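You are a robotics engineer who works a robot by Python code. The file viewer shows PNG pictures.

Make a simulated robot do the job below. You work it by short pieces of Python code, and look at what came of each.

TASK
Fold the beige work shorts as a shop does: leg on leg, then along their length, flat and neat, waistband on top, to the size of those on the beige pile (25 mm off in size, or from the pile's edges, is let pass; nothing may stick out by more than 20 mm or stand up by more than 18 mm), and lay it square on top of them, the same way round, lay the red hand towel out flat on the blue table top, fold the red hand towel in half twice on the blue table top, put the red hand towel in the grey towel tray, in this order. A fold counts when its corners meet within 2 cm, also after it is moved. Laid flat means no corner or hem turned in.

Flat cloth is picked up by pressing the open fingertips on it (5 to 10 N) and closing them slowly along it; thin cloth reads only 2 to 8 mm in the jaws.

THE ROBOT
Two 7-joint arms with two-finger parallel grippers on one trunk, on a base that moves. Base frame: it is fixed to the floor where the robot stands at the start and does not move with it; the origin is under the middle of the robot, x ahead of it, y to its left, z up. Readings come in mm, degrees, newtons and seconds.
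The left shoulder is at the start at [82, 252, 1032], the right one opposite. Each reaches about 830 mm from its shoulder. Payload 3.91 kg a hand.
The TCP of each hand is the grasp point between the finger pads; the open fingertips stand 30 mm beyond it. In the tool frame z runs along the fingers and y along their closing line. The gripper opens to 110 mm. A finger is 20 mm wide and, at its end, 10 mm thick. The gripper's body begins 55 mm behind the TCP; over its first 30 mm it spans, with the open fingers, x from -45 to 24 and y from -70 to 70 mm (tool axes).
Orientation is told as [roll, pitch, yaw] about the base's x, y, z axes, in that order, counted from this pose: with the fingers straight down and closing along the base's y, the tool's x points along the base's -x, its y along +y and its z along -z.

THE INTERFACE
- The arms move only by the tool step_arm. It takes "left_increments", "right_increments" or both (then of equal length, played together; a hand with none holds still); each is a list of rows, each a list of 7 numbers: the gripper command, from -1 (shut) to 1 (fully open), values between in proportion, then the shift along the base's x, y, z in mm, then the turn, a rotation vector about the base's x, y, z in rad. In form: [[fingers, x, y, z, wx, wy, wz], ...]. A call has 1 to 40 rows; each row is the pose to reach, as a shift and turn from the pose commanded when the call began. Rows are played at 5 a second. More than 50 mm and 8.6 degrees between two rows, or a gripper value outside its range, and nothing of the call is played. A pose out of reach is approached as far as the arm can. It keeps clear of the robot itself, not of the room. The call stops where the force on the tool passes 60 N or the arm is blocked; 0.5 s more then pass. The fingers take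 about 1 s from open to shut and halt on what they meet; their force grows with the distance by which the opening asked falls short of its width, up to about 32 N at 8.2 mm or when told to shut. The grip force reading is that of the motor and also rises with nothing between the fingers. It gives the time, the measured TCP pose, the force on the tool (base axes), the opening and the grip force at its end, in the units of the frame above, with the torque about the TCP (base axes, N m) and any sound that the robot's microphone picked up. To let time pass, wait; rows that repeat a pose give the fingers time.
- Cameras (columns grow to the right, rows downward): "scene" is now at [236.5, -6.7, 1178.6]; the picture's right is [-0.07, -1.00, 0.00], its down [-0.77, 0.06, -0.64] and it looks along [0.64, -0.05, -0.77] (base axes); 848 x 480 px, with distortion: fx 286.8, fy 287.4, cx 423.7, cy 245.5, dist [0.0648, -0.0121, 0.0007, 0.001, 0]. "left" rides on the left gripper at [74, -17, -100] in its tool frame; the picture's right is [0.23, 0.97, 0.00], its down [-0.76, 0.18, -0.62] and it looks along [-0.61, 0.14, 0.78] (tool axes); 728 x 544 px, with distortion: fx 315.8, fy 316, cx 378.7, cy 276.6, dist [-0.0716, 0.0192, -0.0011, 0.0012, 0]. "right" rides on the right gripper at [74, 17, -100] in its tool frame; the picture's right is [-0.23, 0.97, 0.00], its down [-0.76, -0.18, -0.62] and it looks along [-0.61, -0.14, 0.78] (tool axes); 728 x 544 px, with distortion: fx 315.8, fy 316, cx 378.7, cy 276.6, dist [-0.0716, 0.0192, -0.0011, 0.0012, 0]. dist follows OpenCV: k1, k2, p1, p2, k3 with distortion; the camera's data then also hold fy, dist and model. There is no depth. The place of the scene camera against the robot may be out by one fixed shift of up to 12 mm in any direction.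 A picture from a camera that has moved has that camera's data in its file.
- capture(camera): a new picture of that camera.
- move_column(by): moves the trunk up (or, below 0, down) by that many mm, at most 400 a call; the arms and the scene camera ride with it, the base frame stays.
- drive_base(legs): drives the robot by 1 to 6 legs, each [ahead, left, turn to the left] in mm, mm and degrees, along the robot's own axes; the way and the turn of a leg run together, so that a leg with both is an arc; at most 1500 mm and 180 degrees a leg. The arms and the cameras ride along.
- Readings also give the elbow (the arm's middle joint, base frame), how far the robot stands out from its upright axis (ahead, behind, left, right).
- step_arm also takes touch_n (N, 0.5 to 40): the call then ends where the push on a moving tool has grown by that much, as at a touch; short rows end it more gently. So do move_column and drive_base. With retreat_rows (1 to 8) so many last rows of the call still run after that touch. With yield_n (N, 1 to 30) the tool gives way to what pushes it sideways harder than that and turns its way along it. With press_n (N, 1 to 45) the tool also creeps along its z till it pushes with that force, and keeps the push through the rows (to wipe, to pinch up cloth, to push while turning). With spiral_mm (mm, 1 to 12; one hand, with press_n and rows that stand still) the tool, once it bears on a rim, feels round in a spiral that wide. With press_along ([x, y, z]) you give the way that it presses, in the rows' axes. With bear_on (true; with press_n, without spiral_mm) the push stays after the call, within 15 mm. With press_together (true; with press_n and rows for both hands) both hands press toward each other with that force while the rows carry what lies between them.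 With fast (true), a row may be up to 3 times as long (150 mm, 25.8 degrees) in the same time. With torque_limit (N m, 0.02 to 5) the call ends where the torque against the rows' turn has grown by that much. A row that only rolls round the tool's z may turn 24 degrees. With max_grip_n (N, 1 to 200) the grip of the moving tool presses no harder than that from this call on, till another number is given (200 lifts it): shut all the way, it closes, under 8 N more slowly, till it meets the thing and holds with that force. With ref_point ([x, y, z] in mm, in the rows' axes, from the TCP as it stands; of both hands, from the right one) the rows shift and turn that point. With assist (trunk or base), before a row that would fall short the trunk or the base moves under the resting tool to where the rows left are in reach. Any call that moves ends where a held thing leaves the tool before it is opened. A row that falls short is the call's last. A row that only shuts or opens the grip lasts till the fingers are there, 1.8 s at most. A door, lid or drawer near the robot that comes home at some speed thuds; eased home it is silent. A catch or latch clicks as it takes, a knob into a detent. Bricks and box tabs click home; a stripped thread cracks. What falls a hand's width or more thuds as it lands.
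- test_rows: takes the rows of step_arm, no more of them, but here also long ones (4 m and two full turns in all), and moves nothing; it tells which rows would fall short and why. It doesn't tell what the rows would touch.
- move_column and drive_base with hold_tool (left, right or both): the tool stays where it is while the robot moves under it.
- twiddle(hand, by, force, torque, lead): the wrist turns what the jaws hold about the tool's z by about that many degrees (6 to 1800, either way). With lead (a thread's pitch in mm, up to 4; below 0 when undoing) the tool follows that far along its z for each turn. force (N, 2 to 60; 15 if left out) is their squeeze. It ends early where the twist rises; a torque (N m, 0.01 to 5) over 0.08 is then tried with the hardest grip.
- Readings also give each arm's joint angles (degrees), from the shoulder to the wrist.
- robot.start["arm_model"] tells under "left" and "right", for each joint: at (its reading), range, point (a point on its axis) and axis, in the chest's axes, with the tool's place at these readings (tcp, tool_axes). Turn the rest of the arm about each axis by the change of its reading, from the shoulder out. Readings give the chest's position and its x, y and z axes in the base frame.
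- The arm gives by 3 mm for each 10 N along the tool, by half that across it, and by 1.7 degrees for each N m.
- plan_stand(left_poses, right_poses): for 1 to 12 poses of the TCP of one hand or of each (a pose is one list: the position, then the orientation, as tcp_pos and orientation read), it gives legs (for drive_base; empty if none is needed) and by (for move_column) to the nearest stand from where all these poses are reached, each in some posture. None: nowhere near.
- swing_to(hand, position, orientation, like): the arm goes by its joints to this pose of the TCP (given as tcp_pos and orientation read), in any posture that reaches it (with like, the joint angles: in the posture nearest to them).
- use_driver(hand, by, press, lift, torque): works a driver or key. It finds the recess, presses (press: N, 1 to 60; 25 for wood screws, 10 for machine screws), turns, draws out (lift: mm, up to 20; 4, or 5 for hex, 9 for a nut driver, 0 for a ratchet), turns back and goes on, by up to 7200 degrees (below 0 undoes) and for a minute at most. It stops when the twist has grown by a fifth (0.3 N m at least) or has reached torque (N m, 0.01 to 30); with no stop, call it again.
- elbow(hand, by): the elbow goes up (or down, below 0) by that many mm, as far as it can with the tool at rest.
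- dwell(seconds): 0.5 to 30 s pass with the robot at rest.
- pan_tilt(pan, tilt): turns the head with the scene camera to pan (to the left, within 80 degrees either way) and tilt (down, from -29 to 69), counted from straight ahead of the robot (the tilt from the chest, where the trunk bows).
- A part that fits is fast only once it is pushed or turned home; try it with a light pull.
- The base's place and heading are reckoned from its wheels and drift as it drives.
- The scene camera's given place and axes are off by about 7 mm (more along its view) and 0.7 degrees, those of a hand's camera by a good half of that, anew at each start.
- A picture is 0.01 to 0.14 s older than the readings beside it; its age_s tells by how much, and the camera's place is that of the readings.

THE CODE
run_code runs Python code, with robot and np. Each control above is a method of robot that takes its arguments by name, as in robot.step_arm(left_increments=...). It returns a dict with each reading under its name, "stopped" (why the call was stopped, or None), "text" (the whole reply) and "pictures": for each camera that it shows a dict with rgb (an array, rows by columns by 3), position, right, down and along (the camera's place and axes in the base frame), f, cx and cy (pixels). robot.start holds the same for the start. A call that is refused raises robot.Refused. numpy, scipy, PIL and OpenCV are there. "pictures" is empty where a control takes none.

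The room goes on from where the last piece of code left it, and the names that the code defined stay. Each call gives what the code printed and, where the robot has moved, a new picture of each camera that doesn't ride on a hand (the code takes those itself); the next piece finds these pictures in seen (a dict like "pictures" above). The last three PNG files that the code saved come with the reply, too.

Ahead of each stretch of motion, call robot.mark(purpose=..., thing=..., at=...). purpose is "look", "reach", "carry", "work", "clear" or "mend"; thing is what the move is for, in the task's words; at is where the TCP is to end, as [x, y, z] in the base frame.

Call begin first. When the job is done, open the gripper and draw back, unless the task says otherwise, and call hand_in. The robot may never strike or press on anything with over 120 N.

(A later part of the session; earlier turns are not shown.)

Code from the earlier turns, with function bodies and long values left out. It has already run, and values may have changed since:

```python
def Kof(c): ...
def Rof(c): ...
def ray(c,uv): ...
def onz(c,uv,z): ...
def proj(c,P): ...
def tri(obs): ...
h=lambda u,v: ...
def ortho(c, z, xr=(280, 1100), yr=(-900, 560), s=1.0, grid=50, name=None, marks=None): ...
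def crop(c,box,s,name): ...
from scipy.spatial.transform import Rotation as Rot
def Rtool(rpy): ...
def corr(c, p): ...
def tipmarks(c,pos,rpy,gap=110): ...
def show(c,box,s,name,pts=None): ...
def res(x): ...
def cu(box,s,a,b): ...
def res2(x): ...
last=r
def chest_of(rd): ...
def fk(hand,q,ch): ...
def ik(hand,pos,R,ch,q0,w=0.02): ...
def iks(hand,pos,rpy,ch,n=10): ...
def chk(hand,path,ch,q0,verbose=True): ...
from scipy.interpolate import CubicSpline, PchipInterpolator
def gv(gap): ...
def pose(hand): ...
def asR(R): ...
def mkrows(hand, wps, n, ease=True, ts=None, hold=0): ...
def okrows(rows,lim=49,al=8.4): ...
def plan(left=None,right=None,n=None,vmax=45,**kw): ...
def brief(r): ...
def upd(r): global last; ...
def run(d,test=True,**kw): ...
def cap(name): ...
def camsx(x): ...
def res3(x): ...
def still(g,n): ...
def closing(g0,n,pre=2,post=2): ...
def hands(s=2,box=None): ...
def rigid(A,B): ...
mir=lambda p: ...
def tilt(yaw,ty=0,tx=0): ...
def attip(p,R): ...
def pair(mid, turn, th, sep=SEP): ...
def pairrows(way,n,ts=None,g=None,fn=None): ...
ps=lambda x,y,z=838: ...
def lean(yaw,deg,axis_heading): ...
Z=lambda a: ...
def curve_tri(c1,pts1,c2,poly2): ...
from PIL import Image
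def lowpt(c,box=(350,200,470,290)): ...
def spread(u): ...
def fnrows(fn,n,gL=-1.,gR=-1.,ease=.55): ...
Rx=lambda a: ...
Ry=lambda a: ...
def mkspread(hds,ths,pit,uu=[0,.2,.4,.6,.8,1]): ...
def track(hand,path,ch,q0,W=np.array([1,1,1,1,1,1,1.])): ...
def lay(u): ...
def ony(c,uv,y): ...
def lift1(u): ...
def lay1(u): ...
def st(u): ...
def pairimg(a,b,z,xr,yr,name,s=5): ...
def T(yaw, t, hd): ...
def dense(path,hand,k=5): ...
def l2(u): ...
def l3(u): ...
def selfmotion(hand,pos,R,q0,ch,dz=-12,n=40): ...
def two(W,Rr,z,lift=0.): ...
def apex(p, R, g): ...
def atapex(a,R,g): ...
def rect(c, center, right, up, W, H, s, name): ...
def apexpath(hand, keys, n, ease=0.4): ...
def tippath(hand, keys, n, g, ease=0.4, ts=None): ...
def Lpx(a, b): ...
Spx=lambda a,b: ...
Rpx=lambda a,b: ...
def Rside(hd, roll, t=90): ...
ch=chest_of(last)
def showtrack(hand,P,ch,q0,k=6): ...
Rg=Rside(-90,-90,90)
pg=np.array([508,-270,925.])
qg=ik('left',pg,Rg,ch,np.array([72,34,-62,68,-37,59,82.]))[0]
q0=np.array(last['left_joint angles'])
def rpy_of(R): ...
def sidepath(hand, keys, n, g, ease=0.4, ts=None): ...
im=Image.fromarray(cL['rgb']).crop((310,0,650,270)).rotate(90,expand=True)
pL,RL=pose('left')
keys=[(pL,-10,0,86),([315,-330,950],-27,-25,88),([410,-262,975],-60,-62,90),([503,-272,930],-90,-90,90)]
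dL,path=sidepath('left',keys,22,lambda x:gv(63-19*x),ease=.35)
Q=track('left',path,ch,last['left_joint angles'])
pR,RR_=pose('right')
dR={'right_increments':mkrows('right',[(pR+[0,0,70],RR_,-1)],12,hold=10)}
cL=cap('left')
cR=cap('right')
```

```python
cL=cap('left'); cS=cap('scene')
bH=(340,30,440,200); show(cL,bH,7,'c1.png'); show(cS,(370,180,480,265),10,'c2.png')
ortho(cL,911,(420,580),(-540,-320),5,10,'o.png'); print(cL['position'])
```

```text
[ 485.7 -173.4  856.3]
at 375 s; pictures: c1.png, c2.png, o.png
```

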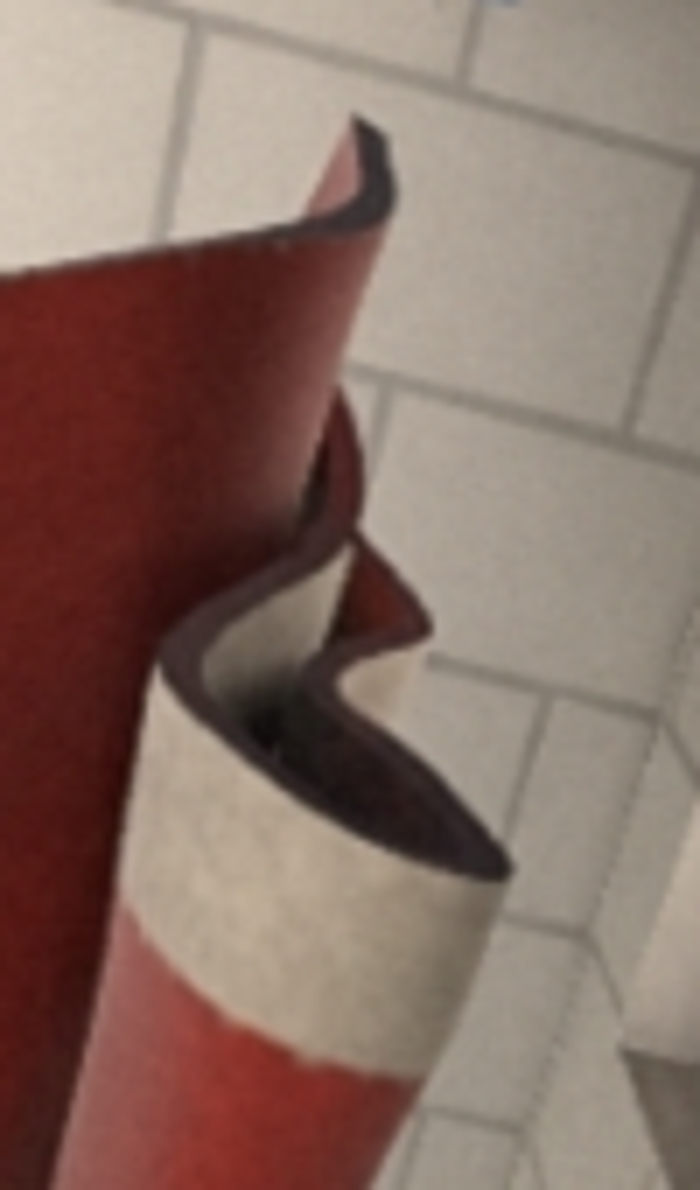

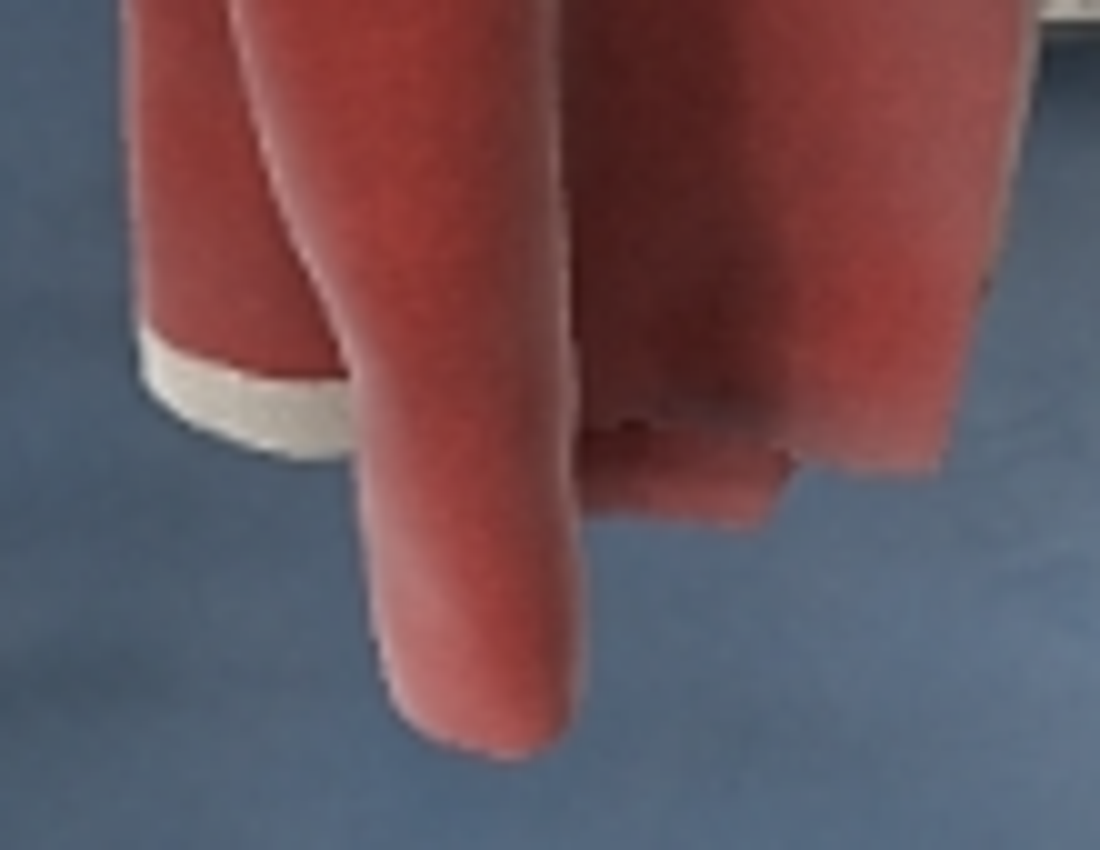

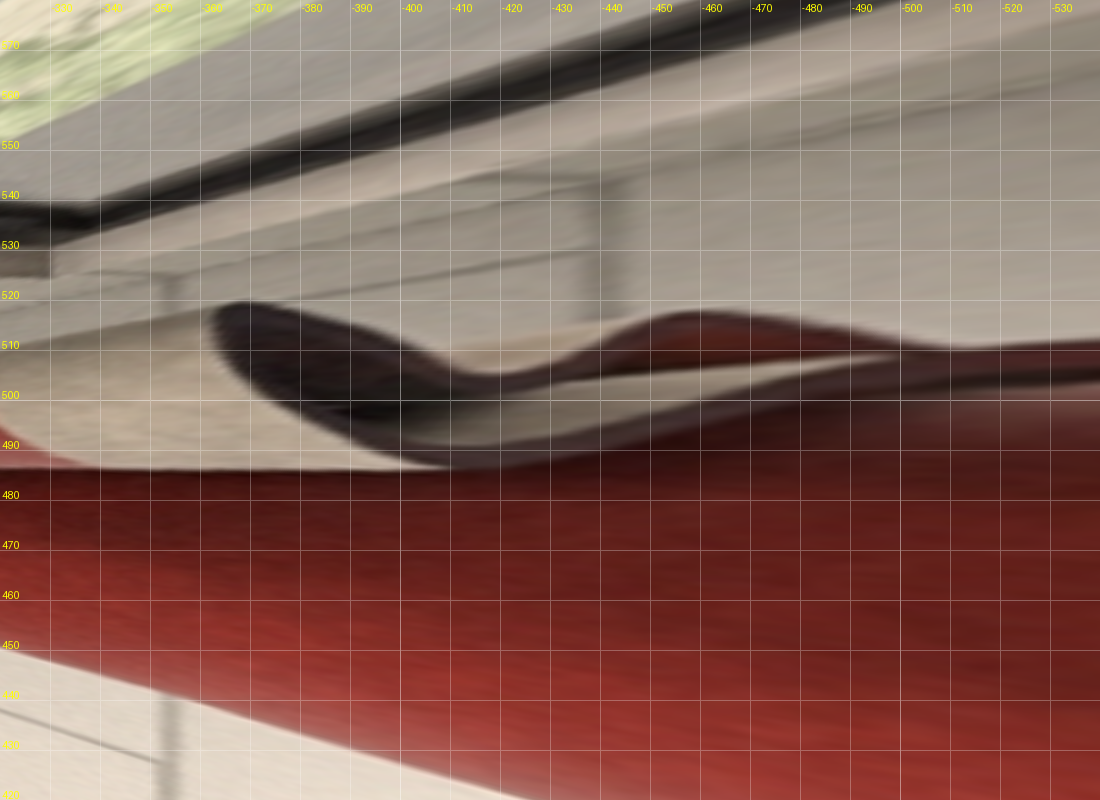

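```python
pL,RL=pose('left')
keys=[(pL,-90,-90,90),([517,-315,927],-99,-90,90),([512,-358,925],-101,-90,90)]
dL,path=sidepath('left',keys,8,gv(48)); dL['left_increments']+=[dL['left_increments'][-1]]
run(dL)
cL=cap('left'); show(cL,(200,60,560,340),3,'c1.png'); ortho(cL,912,(440,580),(-480,-320),5,10,'o.png')
```

```text
t 377.2 stopped None
  left [511.8, -357.7, 925.5] [80.1, -89.9, 179.2] F [-0.8, 0.0, 0.4] gap 48.1 gf 0.1 q [84, 26, -74, 59, -20, 68, 76]
  right [477.7, -453.4, 1163.0] [-13.6, -6.6, 88.9] F [0.0, -0.1, -1.3] gap 7.4 gf 28.2 q [124, 18, -70, 88, 88, -102, -20]
  > left joints allow a turn about the tool's z of: [260.0, -120.0]
at 377 s; pictures: scene, c1.png, o.png
```

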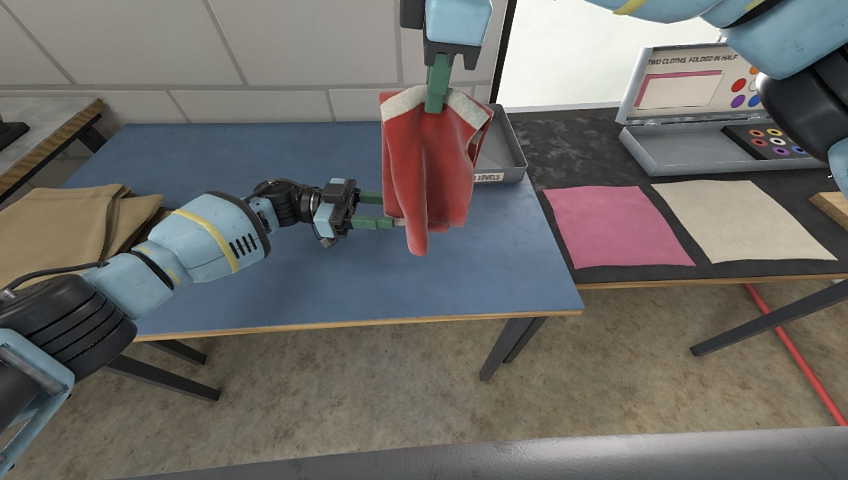

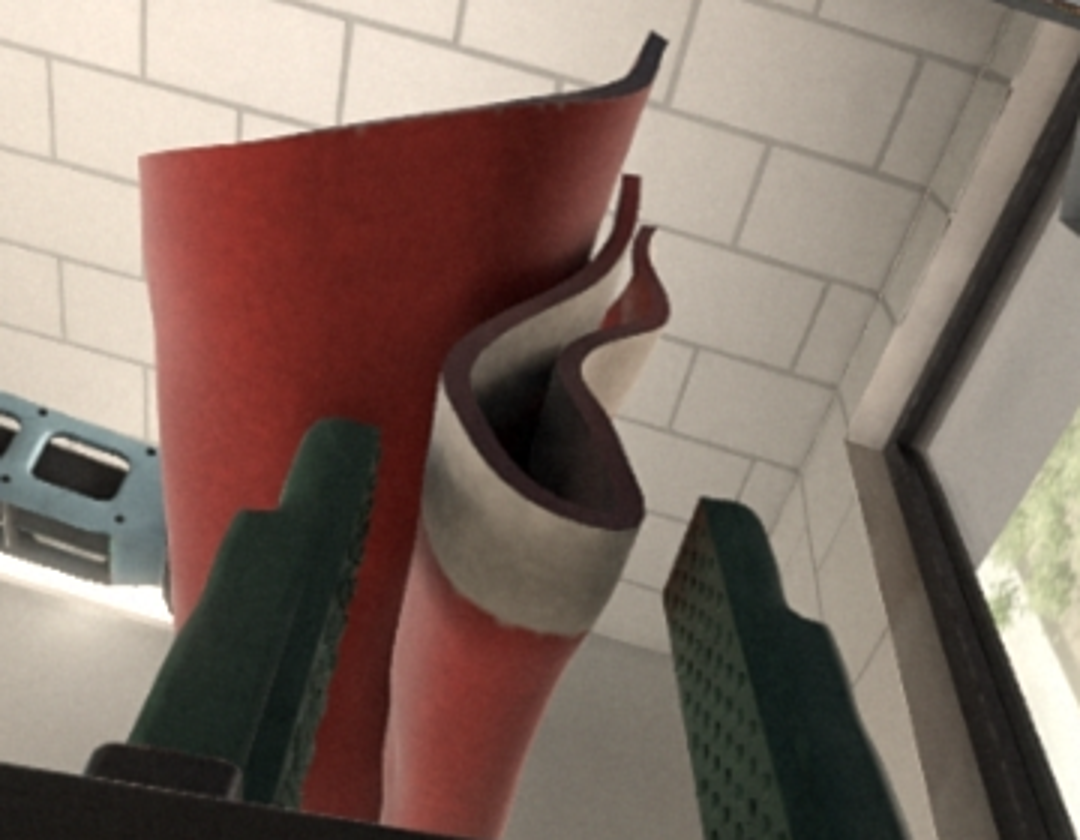

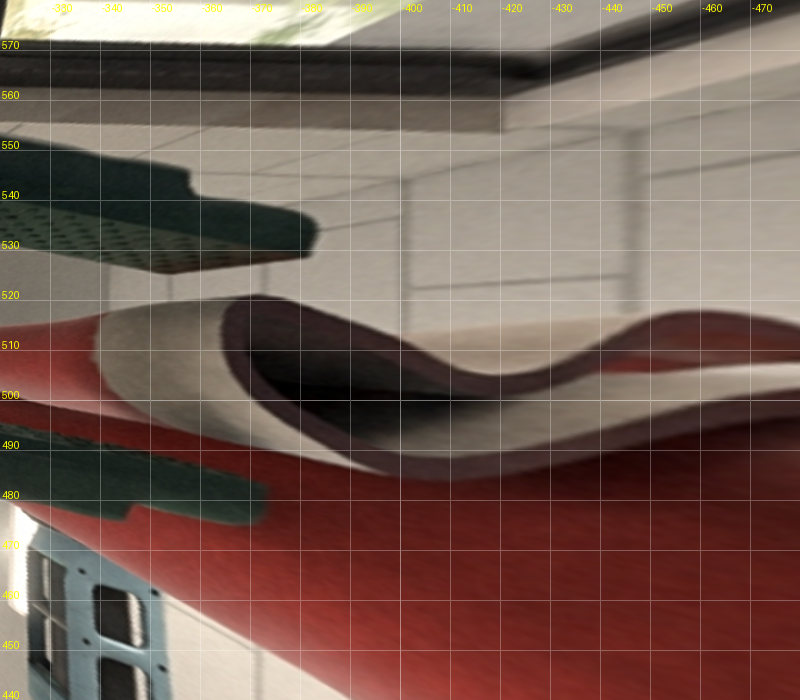

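```python
rows=[[gv(48),-0.6,-3,0,0,0,0],[gv(44),-1.2,-6,0,0,0,0]]+[[g,-1.2,-6,0,0,0,0] for g in np.linspace(gv(36),-1,5)]+[[-1,-1.2,-6,0,0,0,0]]*2
run({'left_increments':[[float(v) for v in r] for r in rows]},test=False)
cL=cap('left'); show(cL,(200,60,560,340),3,'c1.png')
```

```text
t 384.6 stopped None
  left [510.5, -363.7, 924.9] [62.0, -89.9, -162.7] F [-0.9, -0.1, 0.4] gap 7.4 gf 21.8 q [84, 26, -74, 60, -20, 68, 76]
  right [477.7, -453.4, 1163.0] [-13.6, -6.6, 88.8] F [0.0, 0.0, -1.4] gap 7.4 gf 28.7 q [124, 18, -70, 88, 88, -102, -20]
  > left joints allow a turn about the tool's z of: [260.0, -120.0]
at 385 s; pictures: scene, c1.png
```

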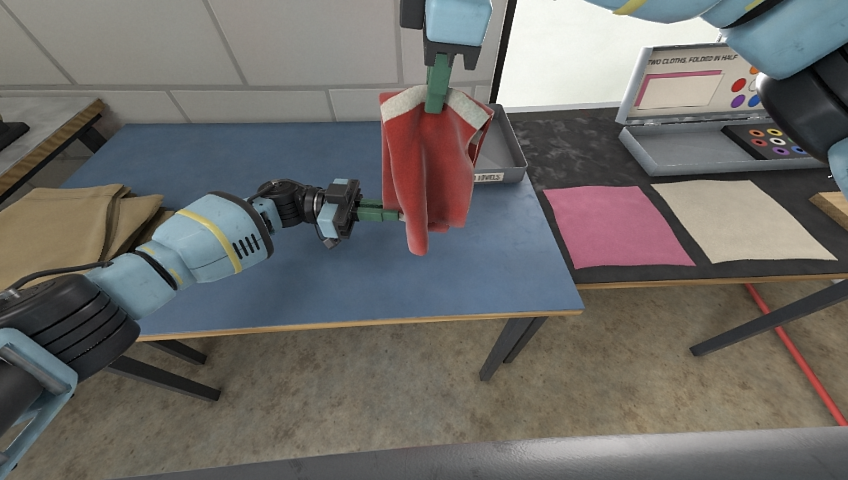

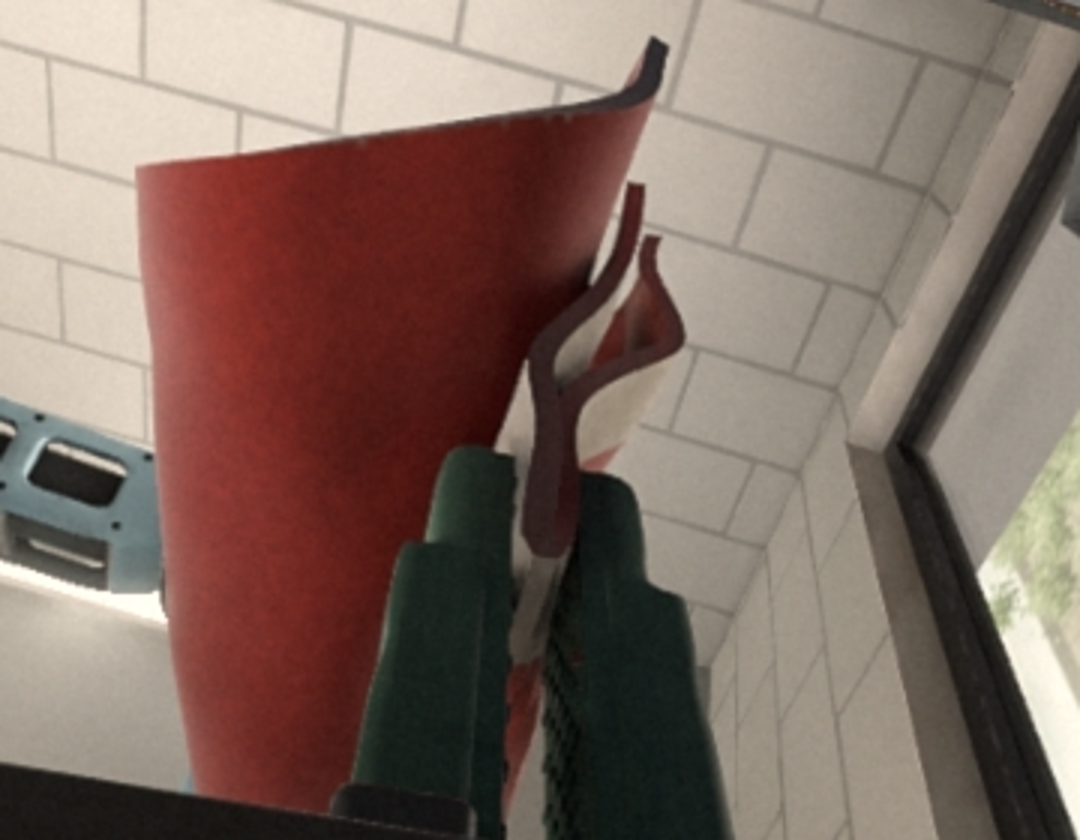

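```python
pL,RL=pose('left'); pR,RR_=pose('right'); tipR=pR+30*RR_[:,2]
keys=[(pL,-101,-90,90),([570,-362,990],-97,-50,90),([603,-362,1110],-93,5,90),([590,-365,1213],-92,50,90),([555,-369,1266],-92,75,90)]
dL,path=sidepath('left',keys,26,-1,ease=.35)
dR,pathR=tippath('right',[(tipR,88,15,25),([455,-450,1120],88,17,25),([440,-450,1110],88,20,25),([440,-450,1110],88,20,25)],26,-1,ease=.35,ts=[0,.25,.5,1])
print([round(np.linalg.norm(a[0]+20*a[1][:,2]-b[0]-30*b[1][:,2])) for a,b in zip(path,pathR)])
print(okrows(dL['left_increments']),robot.test_rows(**dL,**dR)['text'])
Q=track('left',path,ch,last['left_joint angles']); print(Q[::5].round())
```

```text
[215, 209, 204, 199, 194, 190, 185, 181, 178, 176, 175, 175, 176, 176, 176, 176, 178, 180, 184, 187, 192, 196, 198, 199, 201, 203]
True every row is in reach
[[ 84.  25. -73.  58. -20.  69.  73.]
 [ 88.  21. -67.  49. -25.  71.  50.]
 [ 93.  19. -61.  48. -30.  70.  24.]
 [ 98.  19. -55.  51. -36.  68.  -2.]
 [102.  20. -50.  57. -42.  66. -24.]
 [103.  22. -46.  68. -47.  62. -39.]]
at 385 s; pictures: scene
```

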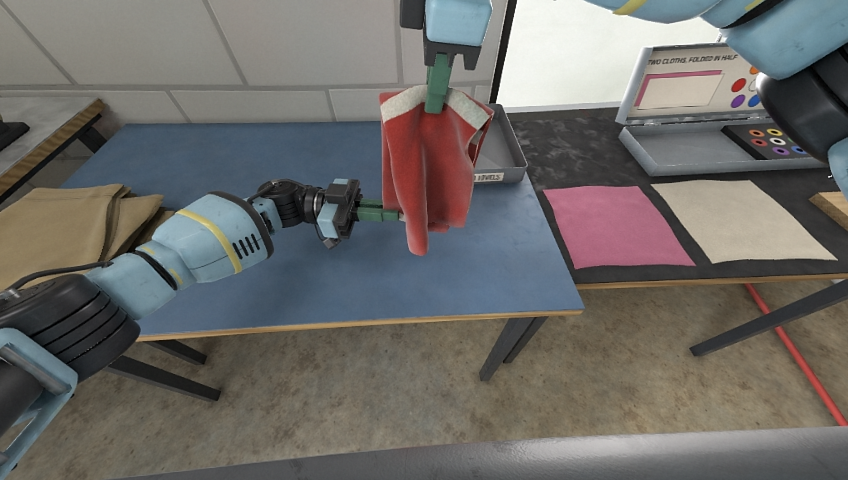

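```python
robot.mark(purpose='mend',thing='red hand towel: open fold 2',at=[555.,-369.,1266.])
run({**dL,**dR},test=False)
cL=cap('left'); cR=cap('right'); show(cL,(0,0,728,400),2,'c1.png'); show(cR,(0,0,728,400),2,'c2.png')
```

```text
t 390.2 stopped None
  left [554.3, -368.6, 1266.1] [89.8, 75.4, 178.2] F [-1.5, -0.6, -0.9] gap 5.2 gf 32.5 q [103, 22, -44, 69, -49, 62, -38]
  right [430.9, -454.0, 1138.6] [-17.9, -8.9, 89.7] F [0.7, 0.4, 0.1] gap 7.4 gf 28.4 q [121, 23, -69, 105, 85, -99, -9]
  > left joints allow a turn about the tool's z of: [140.0, -260.0]
  > right joints allow a turn about the tool's z of: [180.0, -160.0]
at 390 s; pictures: scene, c1.png, c2.png
```

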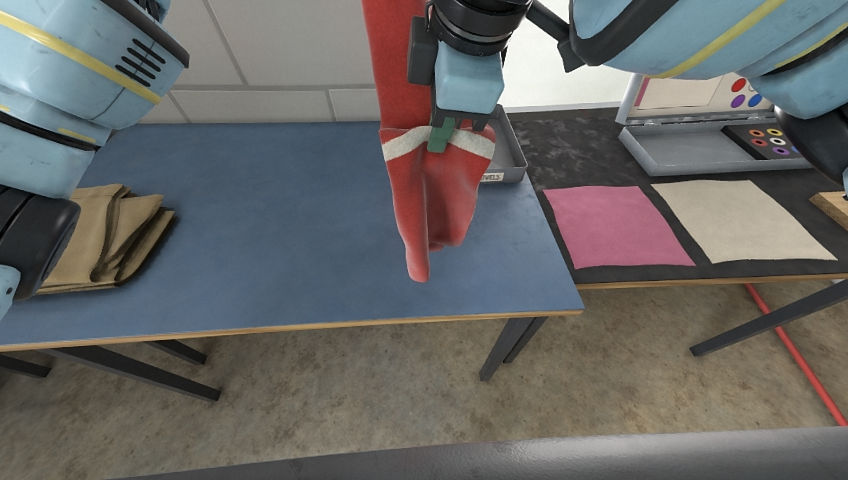

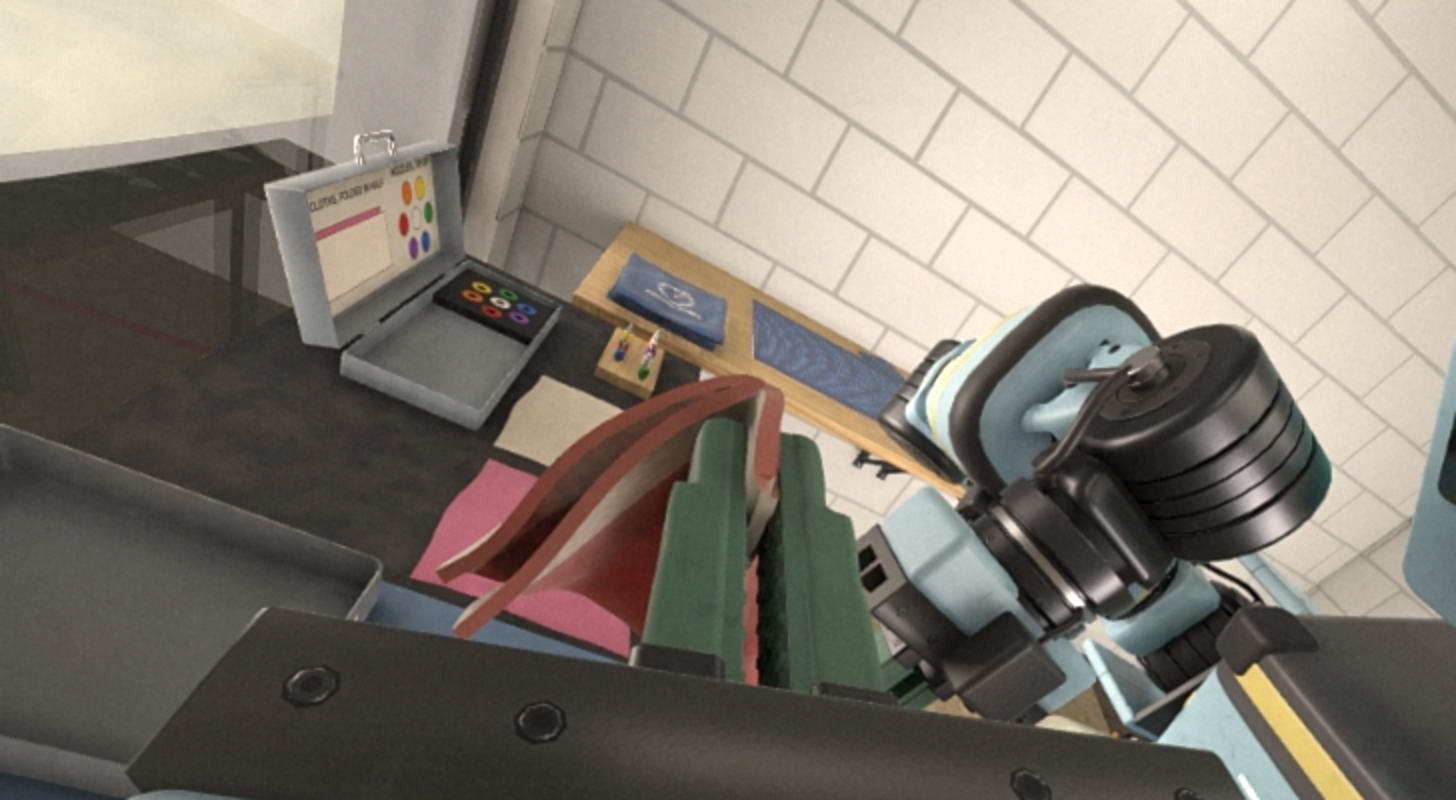

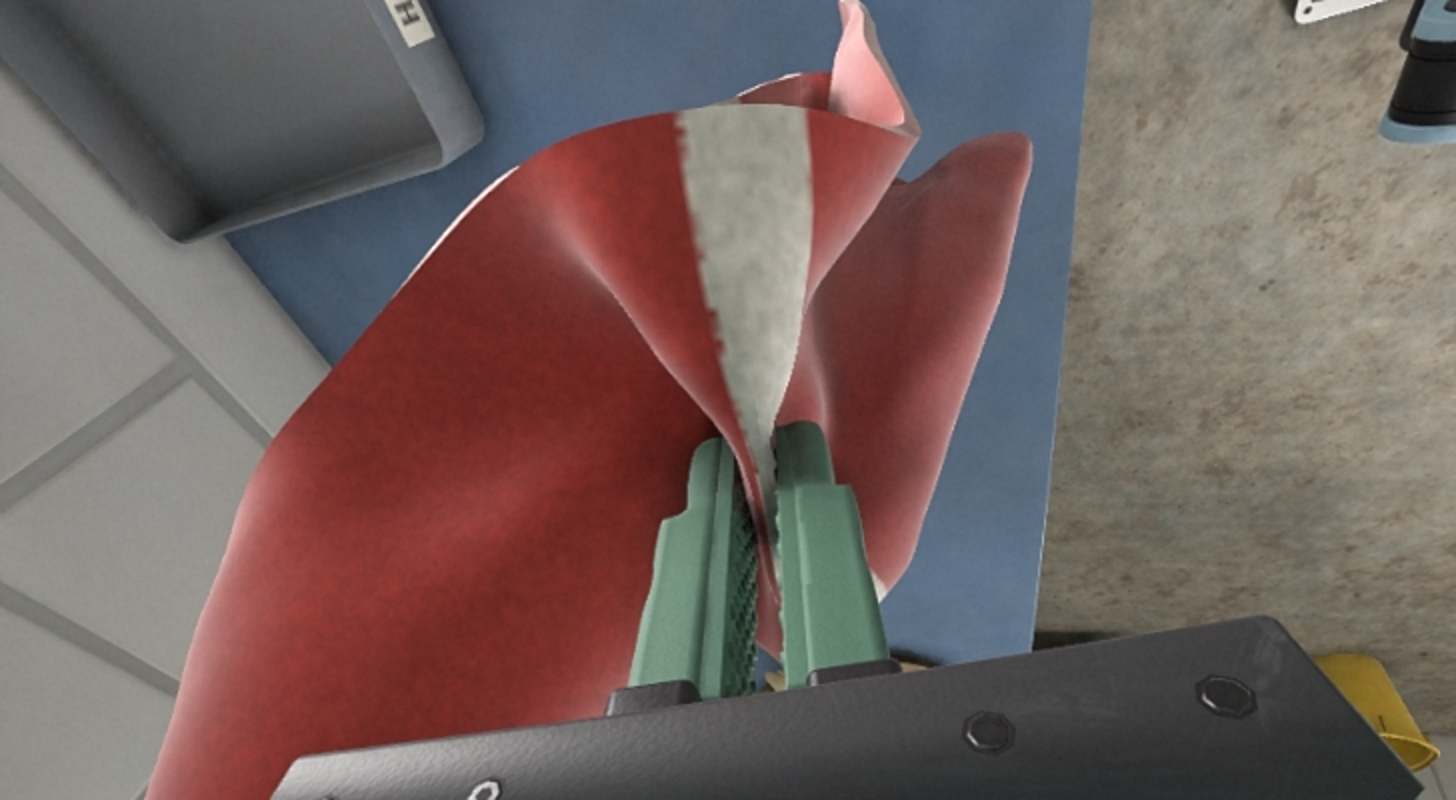

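```python
pL,RL=pose('left'); pR,RR_=pose('right'); tipR=pR+30*RR_[:,2]
n=14
dL,path=sidepath('left',[(pL,-92,75,90),(pL+[-3,0,4],-92,76,90),([530,-378,1325],-91,90,92)],n,-1,ease=.3,ts=[0,.3,1])
dR,pathR=tippath('right',[(tipR,89.5,20,26),(tipR+[-2,-1,3],89.5,20,26),(tipR+[-22,-25,40],100,24,38),([410,-560,1150],125,38,60)],n,lambda x:gv(min(50,8+150*x)),ease=.3,ts=[0,.3,.55,1])
print(okrows(dR['right_increments']))
robot.mark(purpose='mend',thing='red hand towel: let the strip hang straight',at=[530.,-378.,1325.])
run({**dL,**dR})
robot.dwell(seconds=1.5)
cL=cap('left'); cR=cap('right'); show(cL,(0,0,728,400),2,'c1.png'); show(cR,(0,0,728,400),2,'c2.png')
```

```text
True
t 394.6 stopped None
  left [530.5, -379.7, 1325.0] [175.6, 88.0, -95.3] F [-0.8, 0.2, -0.4] gap 5.2 gf 32.1 q [106, 21, -42, 73, -52, 59, -44]
  right [401.1, -575.7, 1172.8] [-35.2, -15.2, 129.5] F [0.1, 0.2, -1.0] gap 50.4 gf 0.1 q [108, 52, -50, 118, 99, -85, -58]
  > left joints allow a turn about the tool's z of: [130.0, -270.0]
  > right joints allow a turn about the tool's z of: [230.0, -110.0]
at 396 s; pictures: scene, c1.png, c2.png
```

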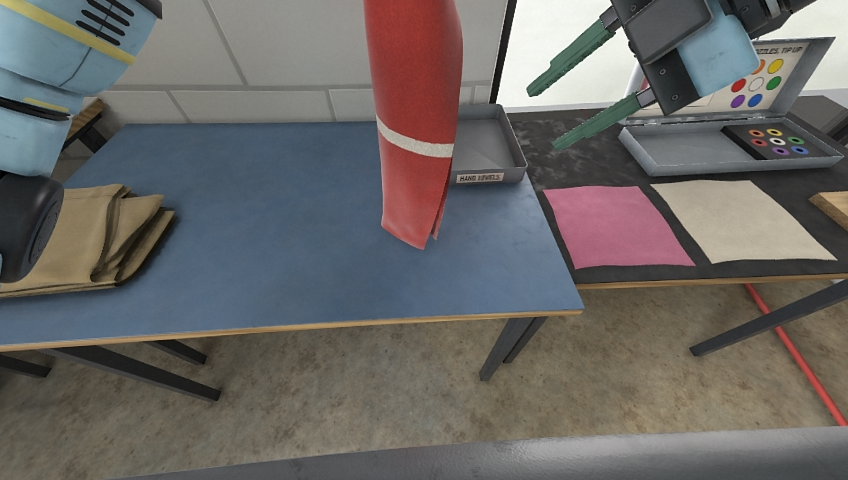

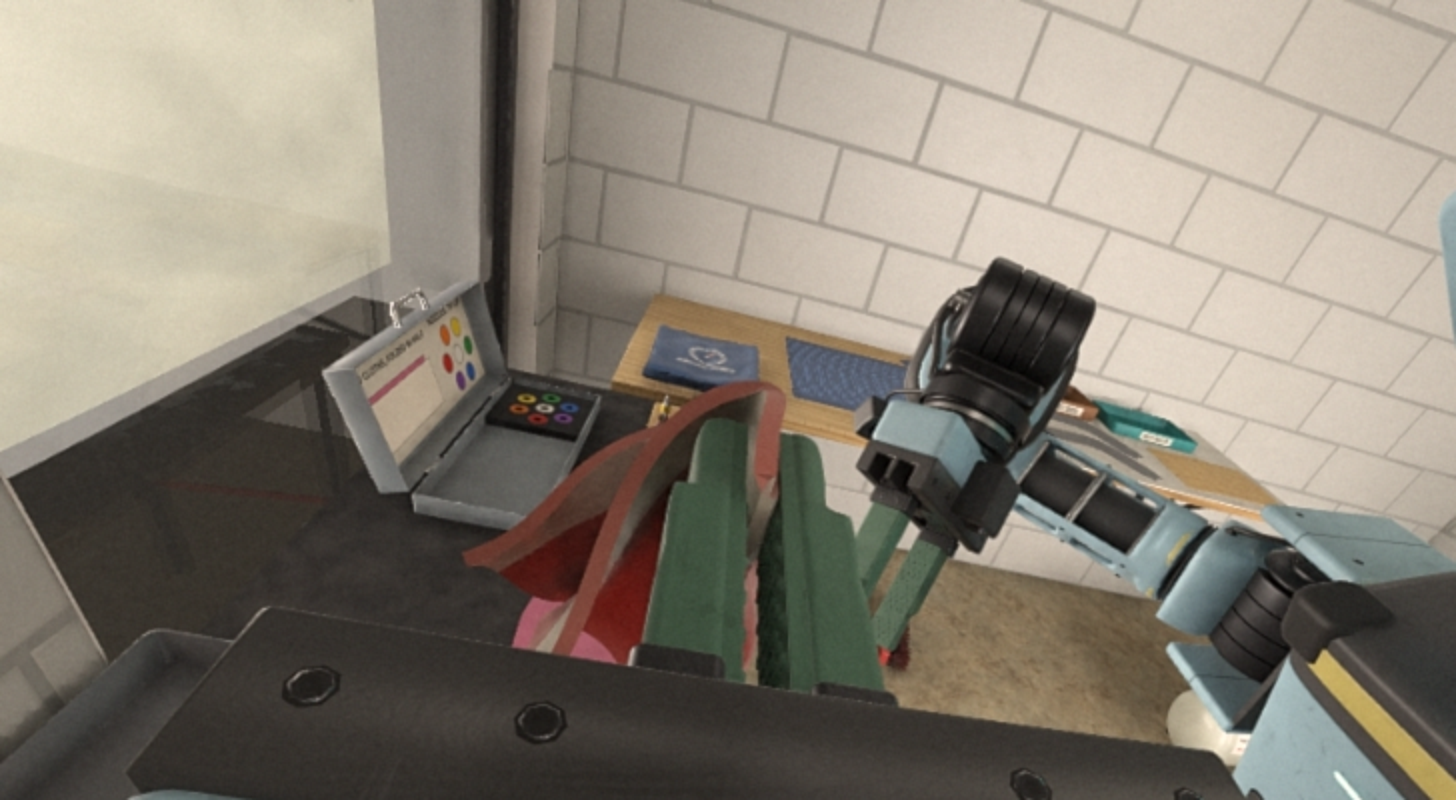

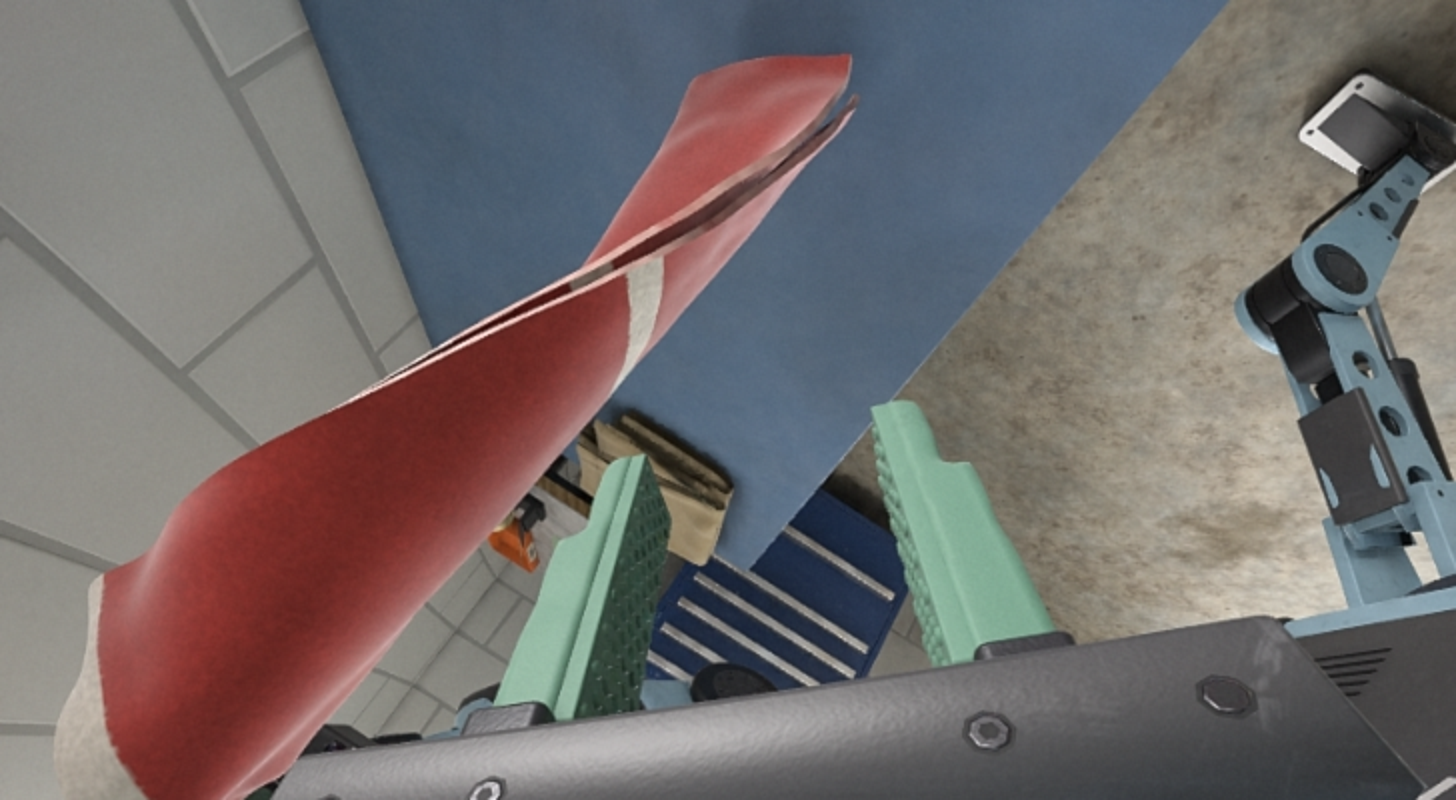

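```python
pR,RR_=pose('right')
Rp=Rside(88,90,88); pp=np.array([545,-600,1225.])
d=plan(right=[(pp,Rp,gv(60))],vmax=35); print(len(d['right_increments']))
print(track('right',dense([(pp,Rp)],'right',8),chest_of(last),last['right_joint angles'])[[1,3,5,7]].round())
robot.mark(purpose='reach',thing='red hand towel: free corners of the white hem',at=[545.,-500.,1300.])
run(d)
upd(robot.pan_tilt(pan=-4,tilt=14))
cL=cap('left'); cR=cap('right'); cS=cap('scene'); show(cL,(150,150,480,380),4,'c1.png'); show(cR,(0,0,728,400),2,'c2.png')
```

```text
21
[[ 100.   56.  -45.  119.   93.  -69.  -92.]
 [  89.   54.  -37.  112.  100.  -55. -136.]
 [  77.   24.   -4.  101.   91.  -81. -172.]
 [  84.   42.  -28.  109.   90.  -50. -172.]]
TEST: right hand would fall short: row 15, 16, 17, 18, 19, 20, 21 (row 15: joint 7 at its end (1 is at the shoulder); short by 10.0 mm and 8.0 degrees; another posture of the arm reaches the last pose; with assist the robot looks for a place from which the rows are in reach)
Traceback (most recent call last):
  File "code186", line 6, in <module>
    run(d)
    ~~~^^^
  File "code12", line 48, in run
    if 'fall short' in t and 'no row' not in t.lower(): print('TEST:',t); raise Exception('would fall short')
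                                                                          ^^^^^^^^^^^^^^^^^^^^^^^^^^^^^^^^^^^
Exception: would fall short
at 397 s; pictures: scene
```

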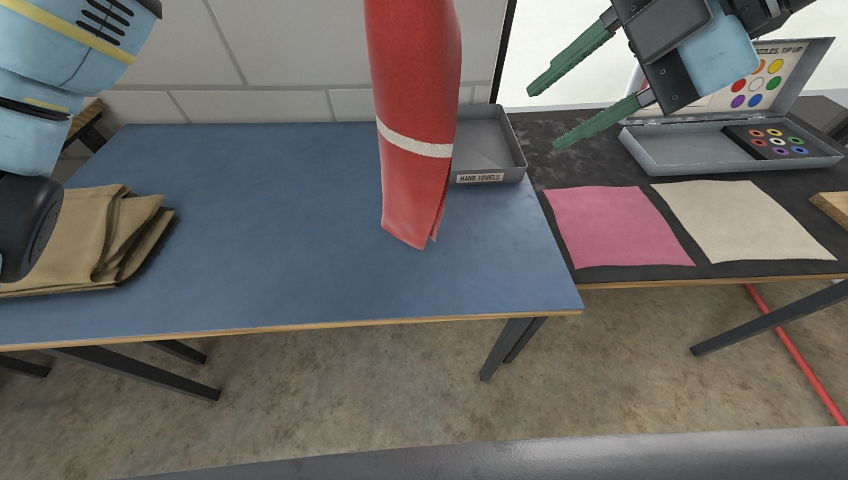

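```python
pR,RR_=pose('right')
print(np.degrees(Rot.from_matrix(RR_@Rside(60,205,38).T).magnitude()))
keys=[(pR,60,205,38),([470,-605,1195],72,320,62),(pp,88,450,88)]
dR,path=sidepath('right',keys,36,gv(60),ease=.2); print(okrows(dR['right_increments']))
Q=track('right',path,chest_of(last),last['right_joint angles']); print(Q[3::4].round())
showtrack('right',[([545,-490,1310],Rside(90,90,88)),([340,-530,1260],Rside(90,90,88)),([600,-530,1050],Rside(90,90,75)),([480,-530,980],Rside(90,45,70)),([385,-530,845],Rside(90,0,62))],chest_of(last),Q[-1])
print(robot.test_rows(**dR)['text'])
```

```text
0.33483386653900027
True
[[106.  54. -49. 116. 101. -80. -42.]
 [104.  56. -49. 112. 105. -74. -24.]
 [102.  57. -48. 108. 110. -70.  -4.]
 [101.  56. -49. 103. 116. -66.  16.]
 [101.  55. -50.  97. 123. -64.  36.]
 [102.  52. -52.  91. 131. -63.  56.]
 [103.  50. -54.  84. 140. -64.  76.]
 [104.  46. -57.  76. 147. -66.  95.]
 [105.  43. -59.  69. 154. -70. 113.]]
[545, -490, 1310] [-0.  0.  1.] [104.  20. -31.  66. 121. -74. 135.] 0 [ 315. -755. 1125.]
[340, -530, 1260] [-0.  0.  1.] [ 79.  44. -20. 122. 125. -57. 157.] 0 [ 211. -880. 1036.]
[600, -530, 1050] [-0.   0.3  1. ] [ 90.  20. -36.  50. 115. -83. 106.] 0 [ 298. -752. 1047.]
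[480, -530, 980] [-0.7  0.2  0.7] [ 66.  32. -31.  90. 108. -74.  74.] 0 [ 206. -820.  958.]
[385, -530, 845] [-1.  0.  0.] [ 45.  37. -32. 102.  97. -67.  24.] 0 [ 114. -843.  910.]
right hand would fall short: row 28, 29, 30, 31, 32, 33, 34, 35, 36 (row 28: joint 7 at its end (1 is at the shoulder); short by 1.0 mm and 79.0 degrees; another posture of the arm reaches the last pose; with assist the robot looks for a place from which the rows are in reach)
at 398 s; pictures: scene
```

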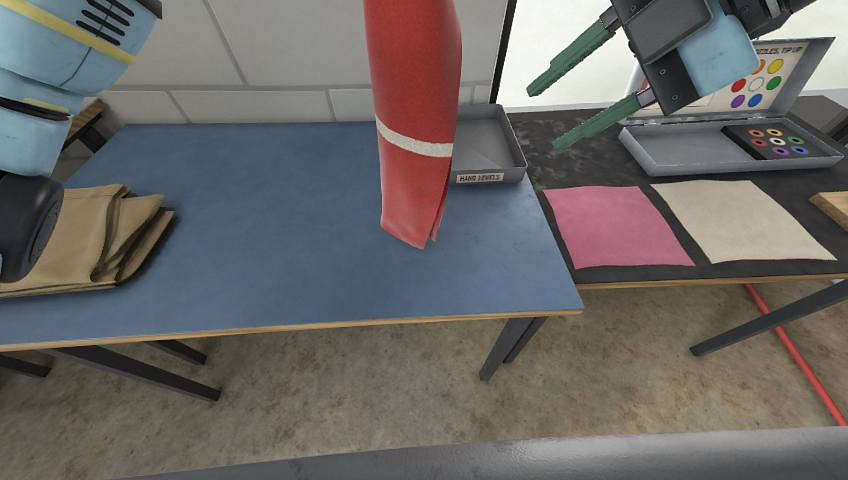

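```python
dR,path=sidepath('right',[(pR,60,205,38),([470,-605,1195],72,320,62)],17,gv(60),ease=0.1)
run(dR)
pR,RR_=pose('right')
dR,path=sidepath('right',[(pR,72,320,62),(pp,88,450,88)],18,gv(60),ease=0.1); print(okrows(dR['right_increments']))
run(dR)
upd(robot.pan_tilt(pan=-4,tilt=14))
cL=cap('left'); cR=cap('right'); cS=cap('scene'); show(cL,(150,150,480,380),4,'c1.png'); show(cR,(0,0,728,400),2,'c2.png')
```

```text
t 402.1 stopped None
  left [530.6, -379.7, 1325.9] [175.8, 88.0, -95.1] F [-0.6, -0.2, -0.1] gap 5.2 gf 32.1 q [106, 21, -42, 73, -52, 59, -44]
  right [469.9, -605.5, 1195.3] [55.4, -34.8, 3.5] F [0.3, 0.2, -1.0] gap 60.5 gf 0.1 q [100, 56, -48, 102, 117, -66, 21]
  > right joints allow a turn about the tool's z of: [160.0, -200.0]
True
t 406.2 stopped None
  left [530.8, -379.6, 1325.7] [175.3, 88.0, -95.6] F [-1.1, 0.2, -0.4] gap 5.2 gf 31.1 q [106, 21, -42, 73, -52, 59, -44]
  right [545.0, -599.9, 1225.4] [-11.3, 87.9, -103.1] F [0.2, 0.6, -1.0] gap 60.5 gf 0.1 q [100, 40, -48, 69, 145, -73, 118]
  > right joints allow a turn about the tool's z of: [60.0, -300.0]
t 407.7 stopped None
  left [530.8, -379.6, 1325.8] [175.7, 88.0, -95.2] F [-1.0, 0.1, -0.3] gap 5.2 gf 32.3 q [106, 21, -42, 73, -52, 59, -44]
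  right [544.9, -600.0, 1225.4] [-7.5, 87.9, -99.4] F [0.6, 0.5, -0.9] gap 60.5 gf 0.1 q [100, 40, -48, 69, 145, -73, 118]
at 408 s; pictures: scene, c1.png, c2.png
```

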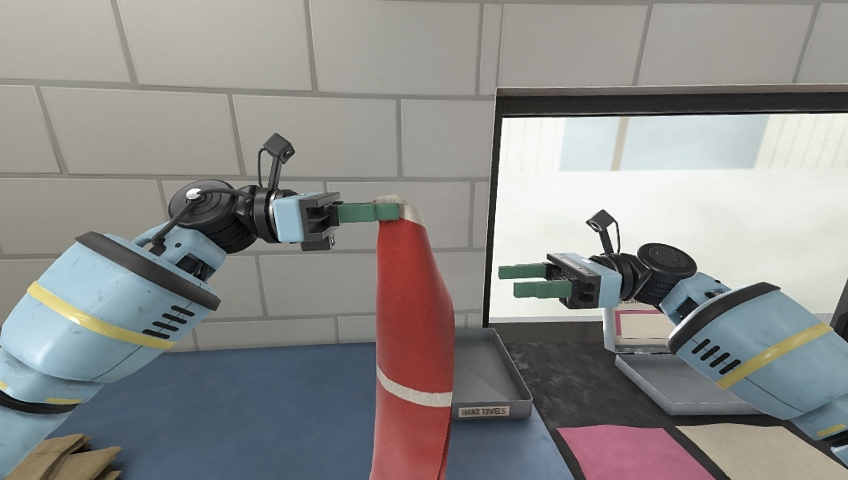

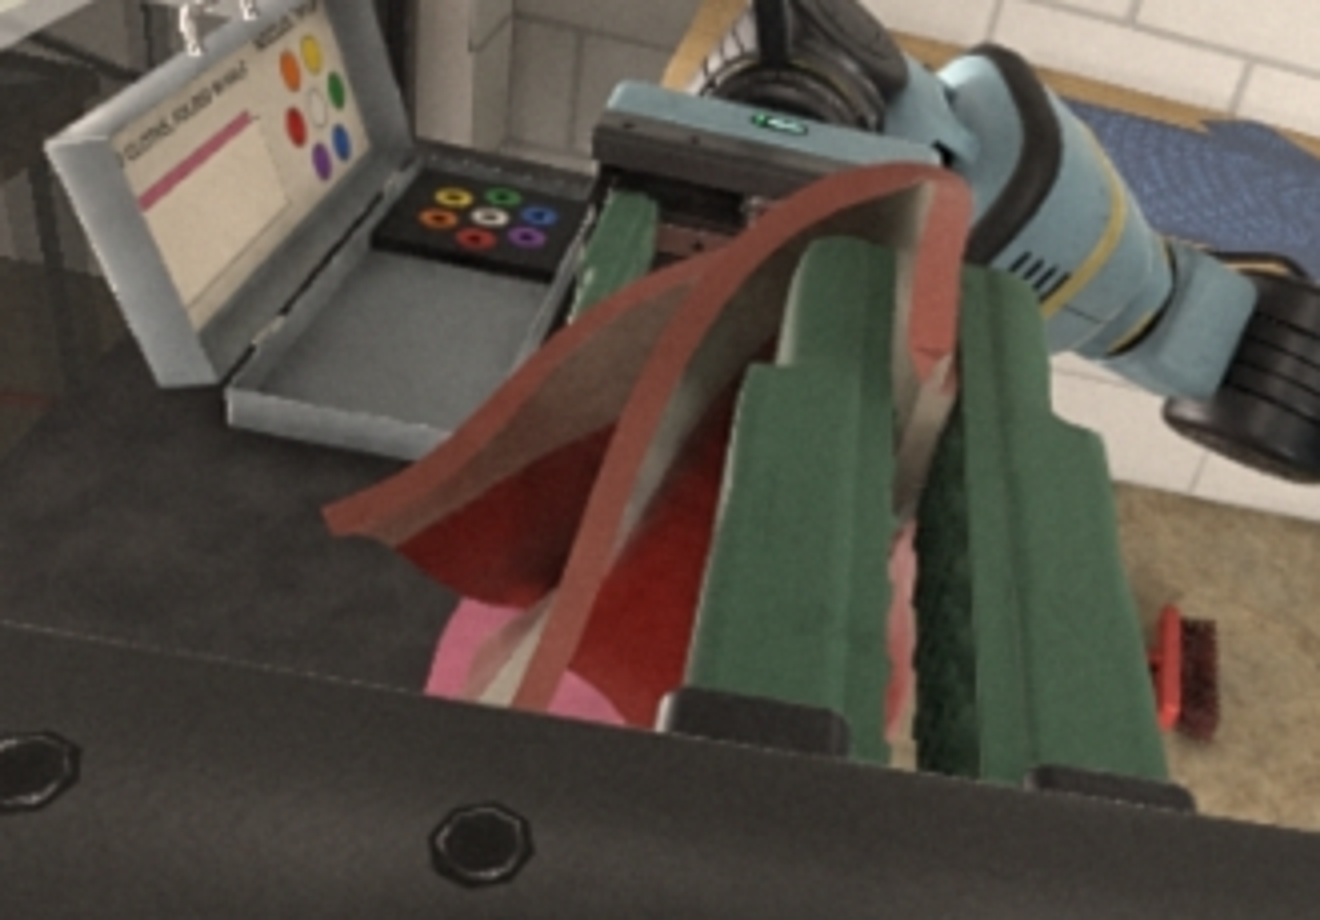

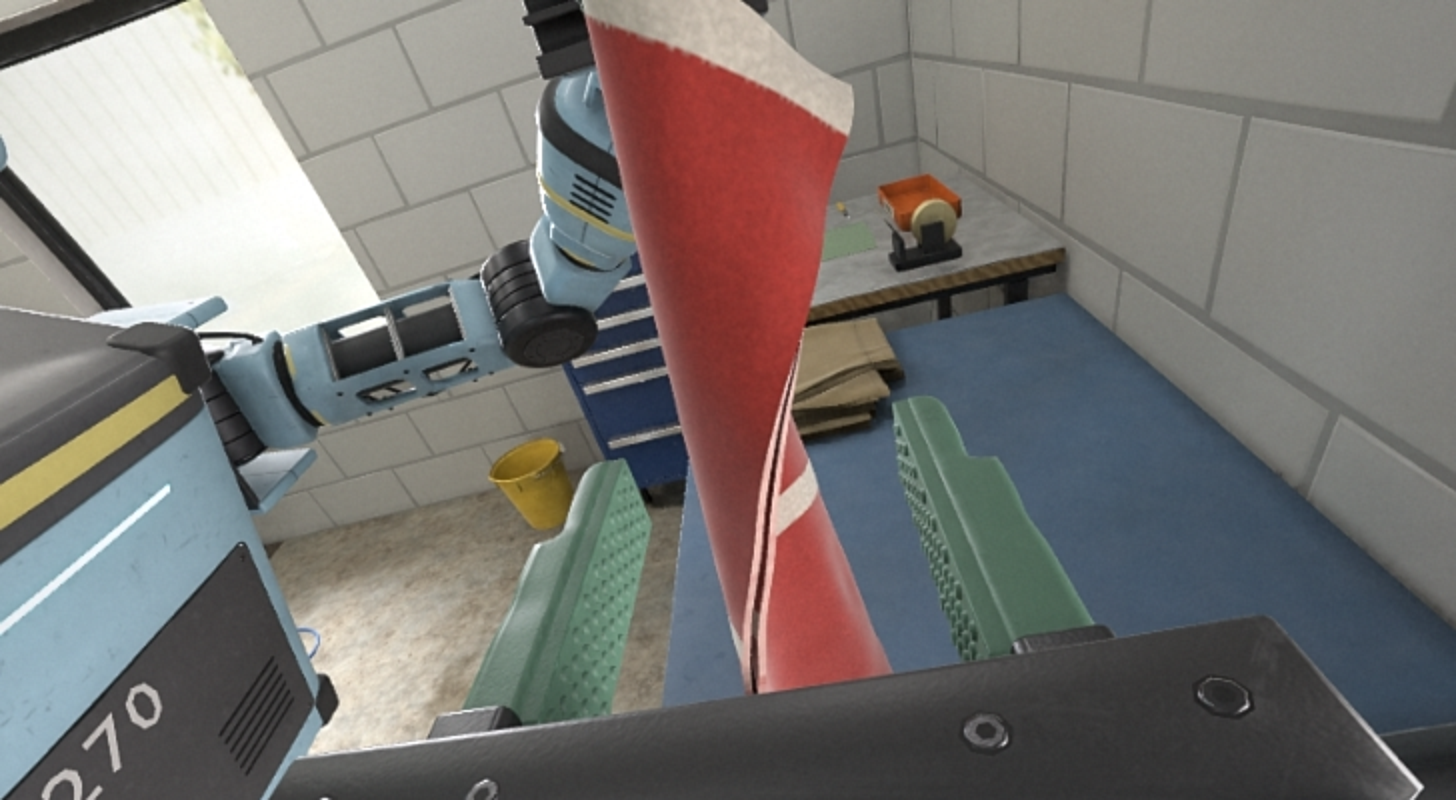

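```python
print('L4',tri([(cL,cu((150,150),4,325,520)),(cR,h(853,88))]))
show(cS,(350,180,480,420),5,'c1.png')
# free edge in the right picture (2x px) against the scene silhouette
polyS=[(427,232),(432,250),(440,272),(448,292),(453,310),(455,335),(454,365),(452,400),(449,440),(445,478)]
polyS2=[(2*u+.5,2*v+.5) for u,v in polyS]
curve_tri(cR,[(825,215),(812,295),(795,365),(778,450),(765,550),(755,680)],cS,polyS2)
```

```text
L4 (array([ 600.7, -413.7, 1278.6]), [0.1, 0.1])
(825, 215) (array([ 578.9, -461.2, 1249. ]), 0.2)
(812, 295) (array([ 569.6, -468.9, 1226.9]), 0.5)
(795, 365) (array([ 558.5, -477. , 1205.8]), 0.2)
(778, 450) (array([ 545.4, -485. , 1177.4]), 0.2)
(765, 550) (array([ 529.4, -486.2, 1130.7]), 0.6)
(755, 680) (array([ 502.8, -477.9, 1036.3]), 0.0)
at 408 s; pictures: c1.png
```

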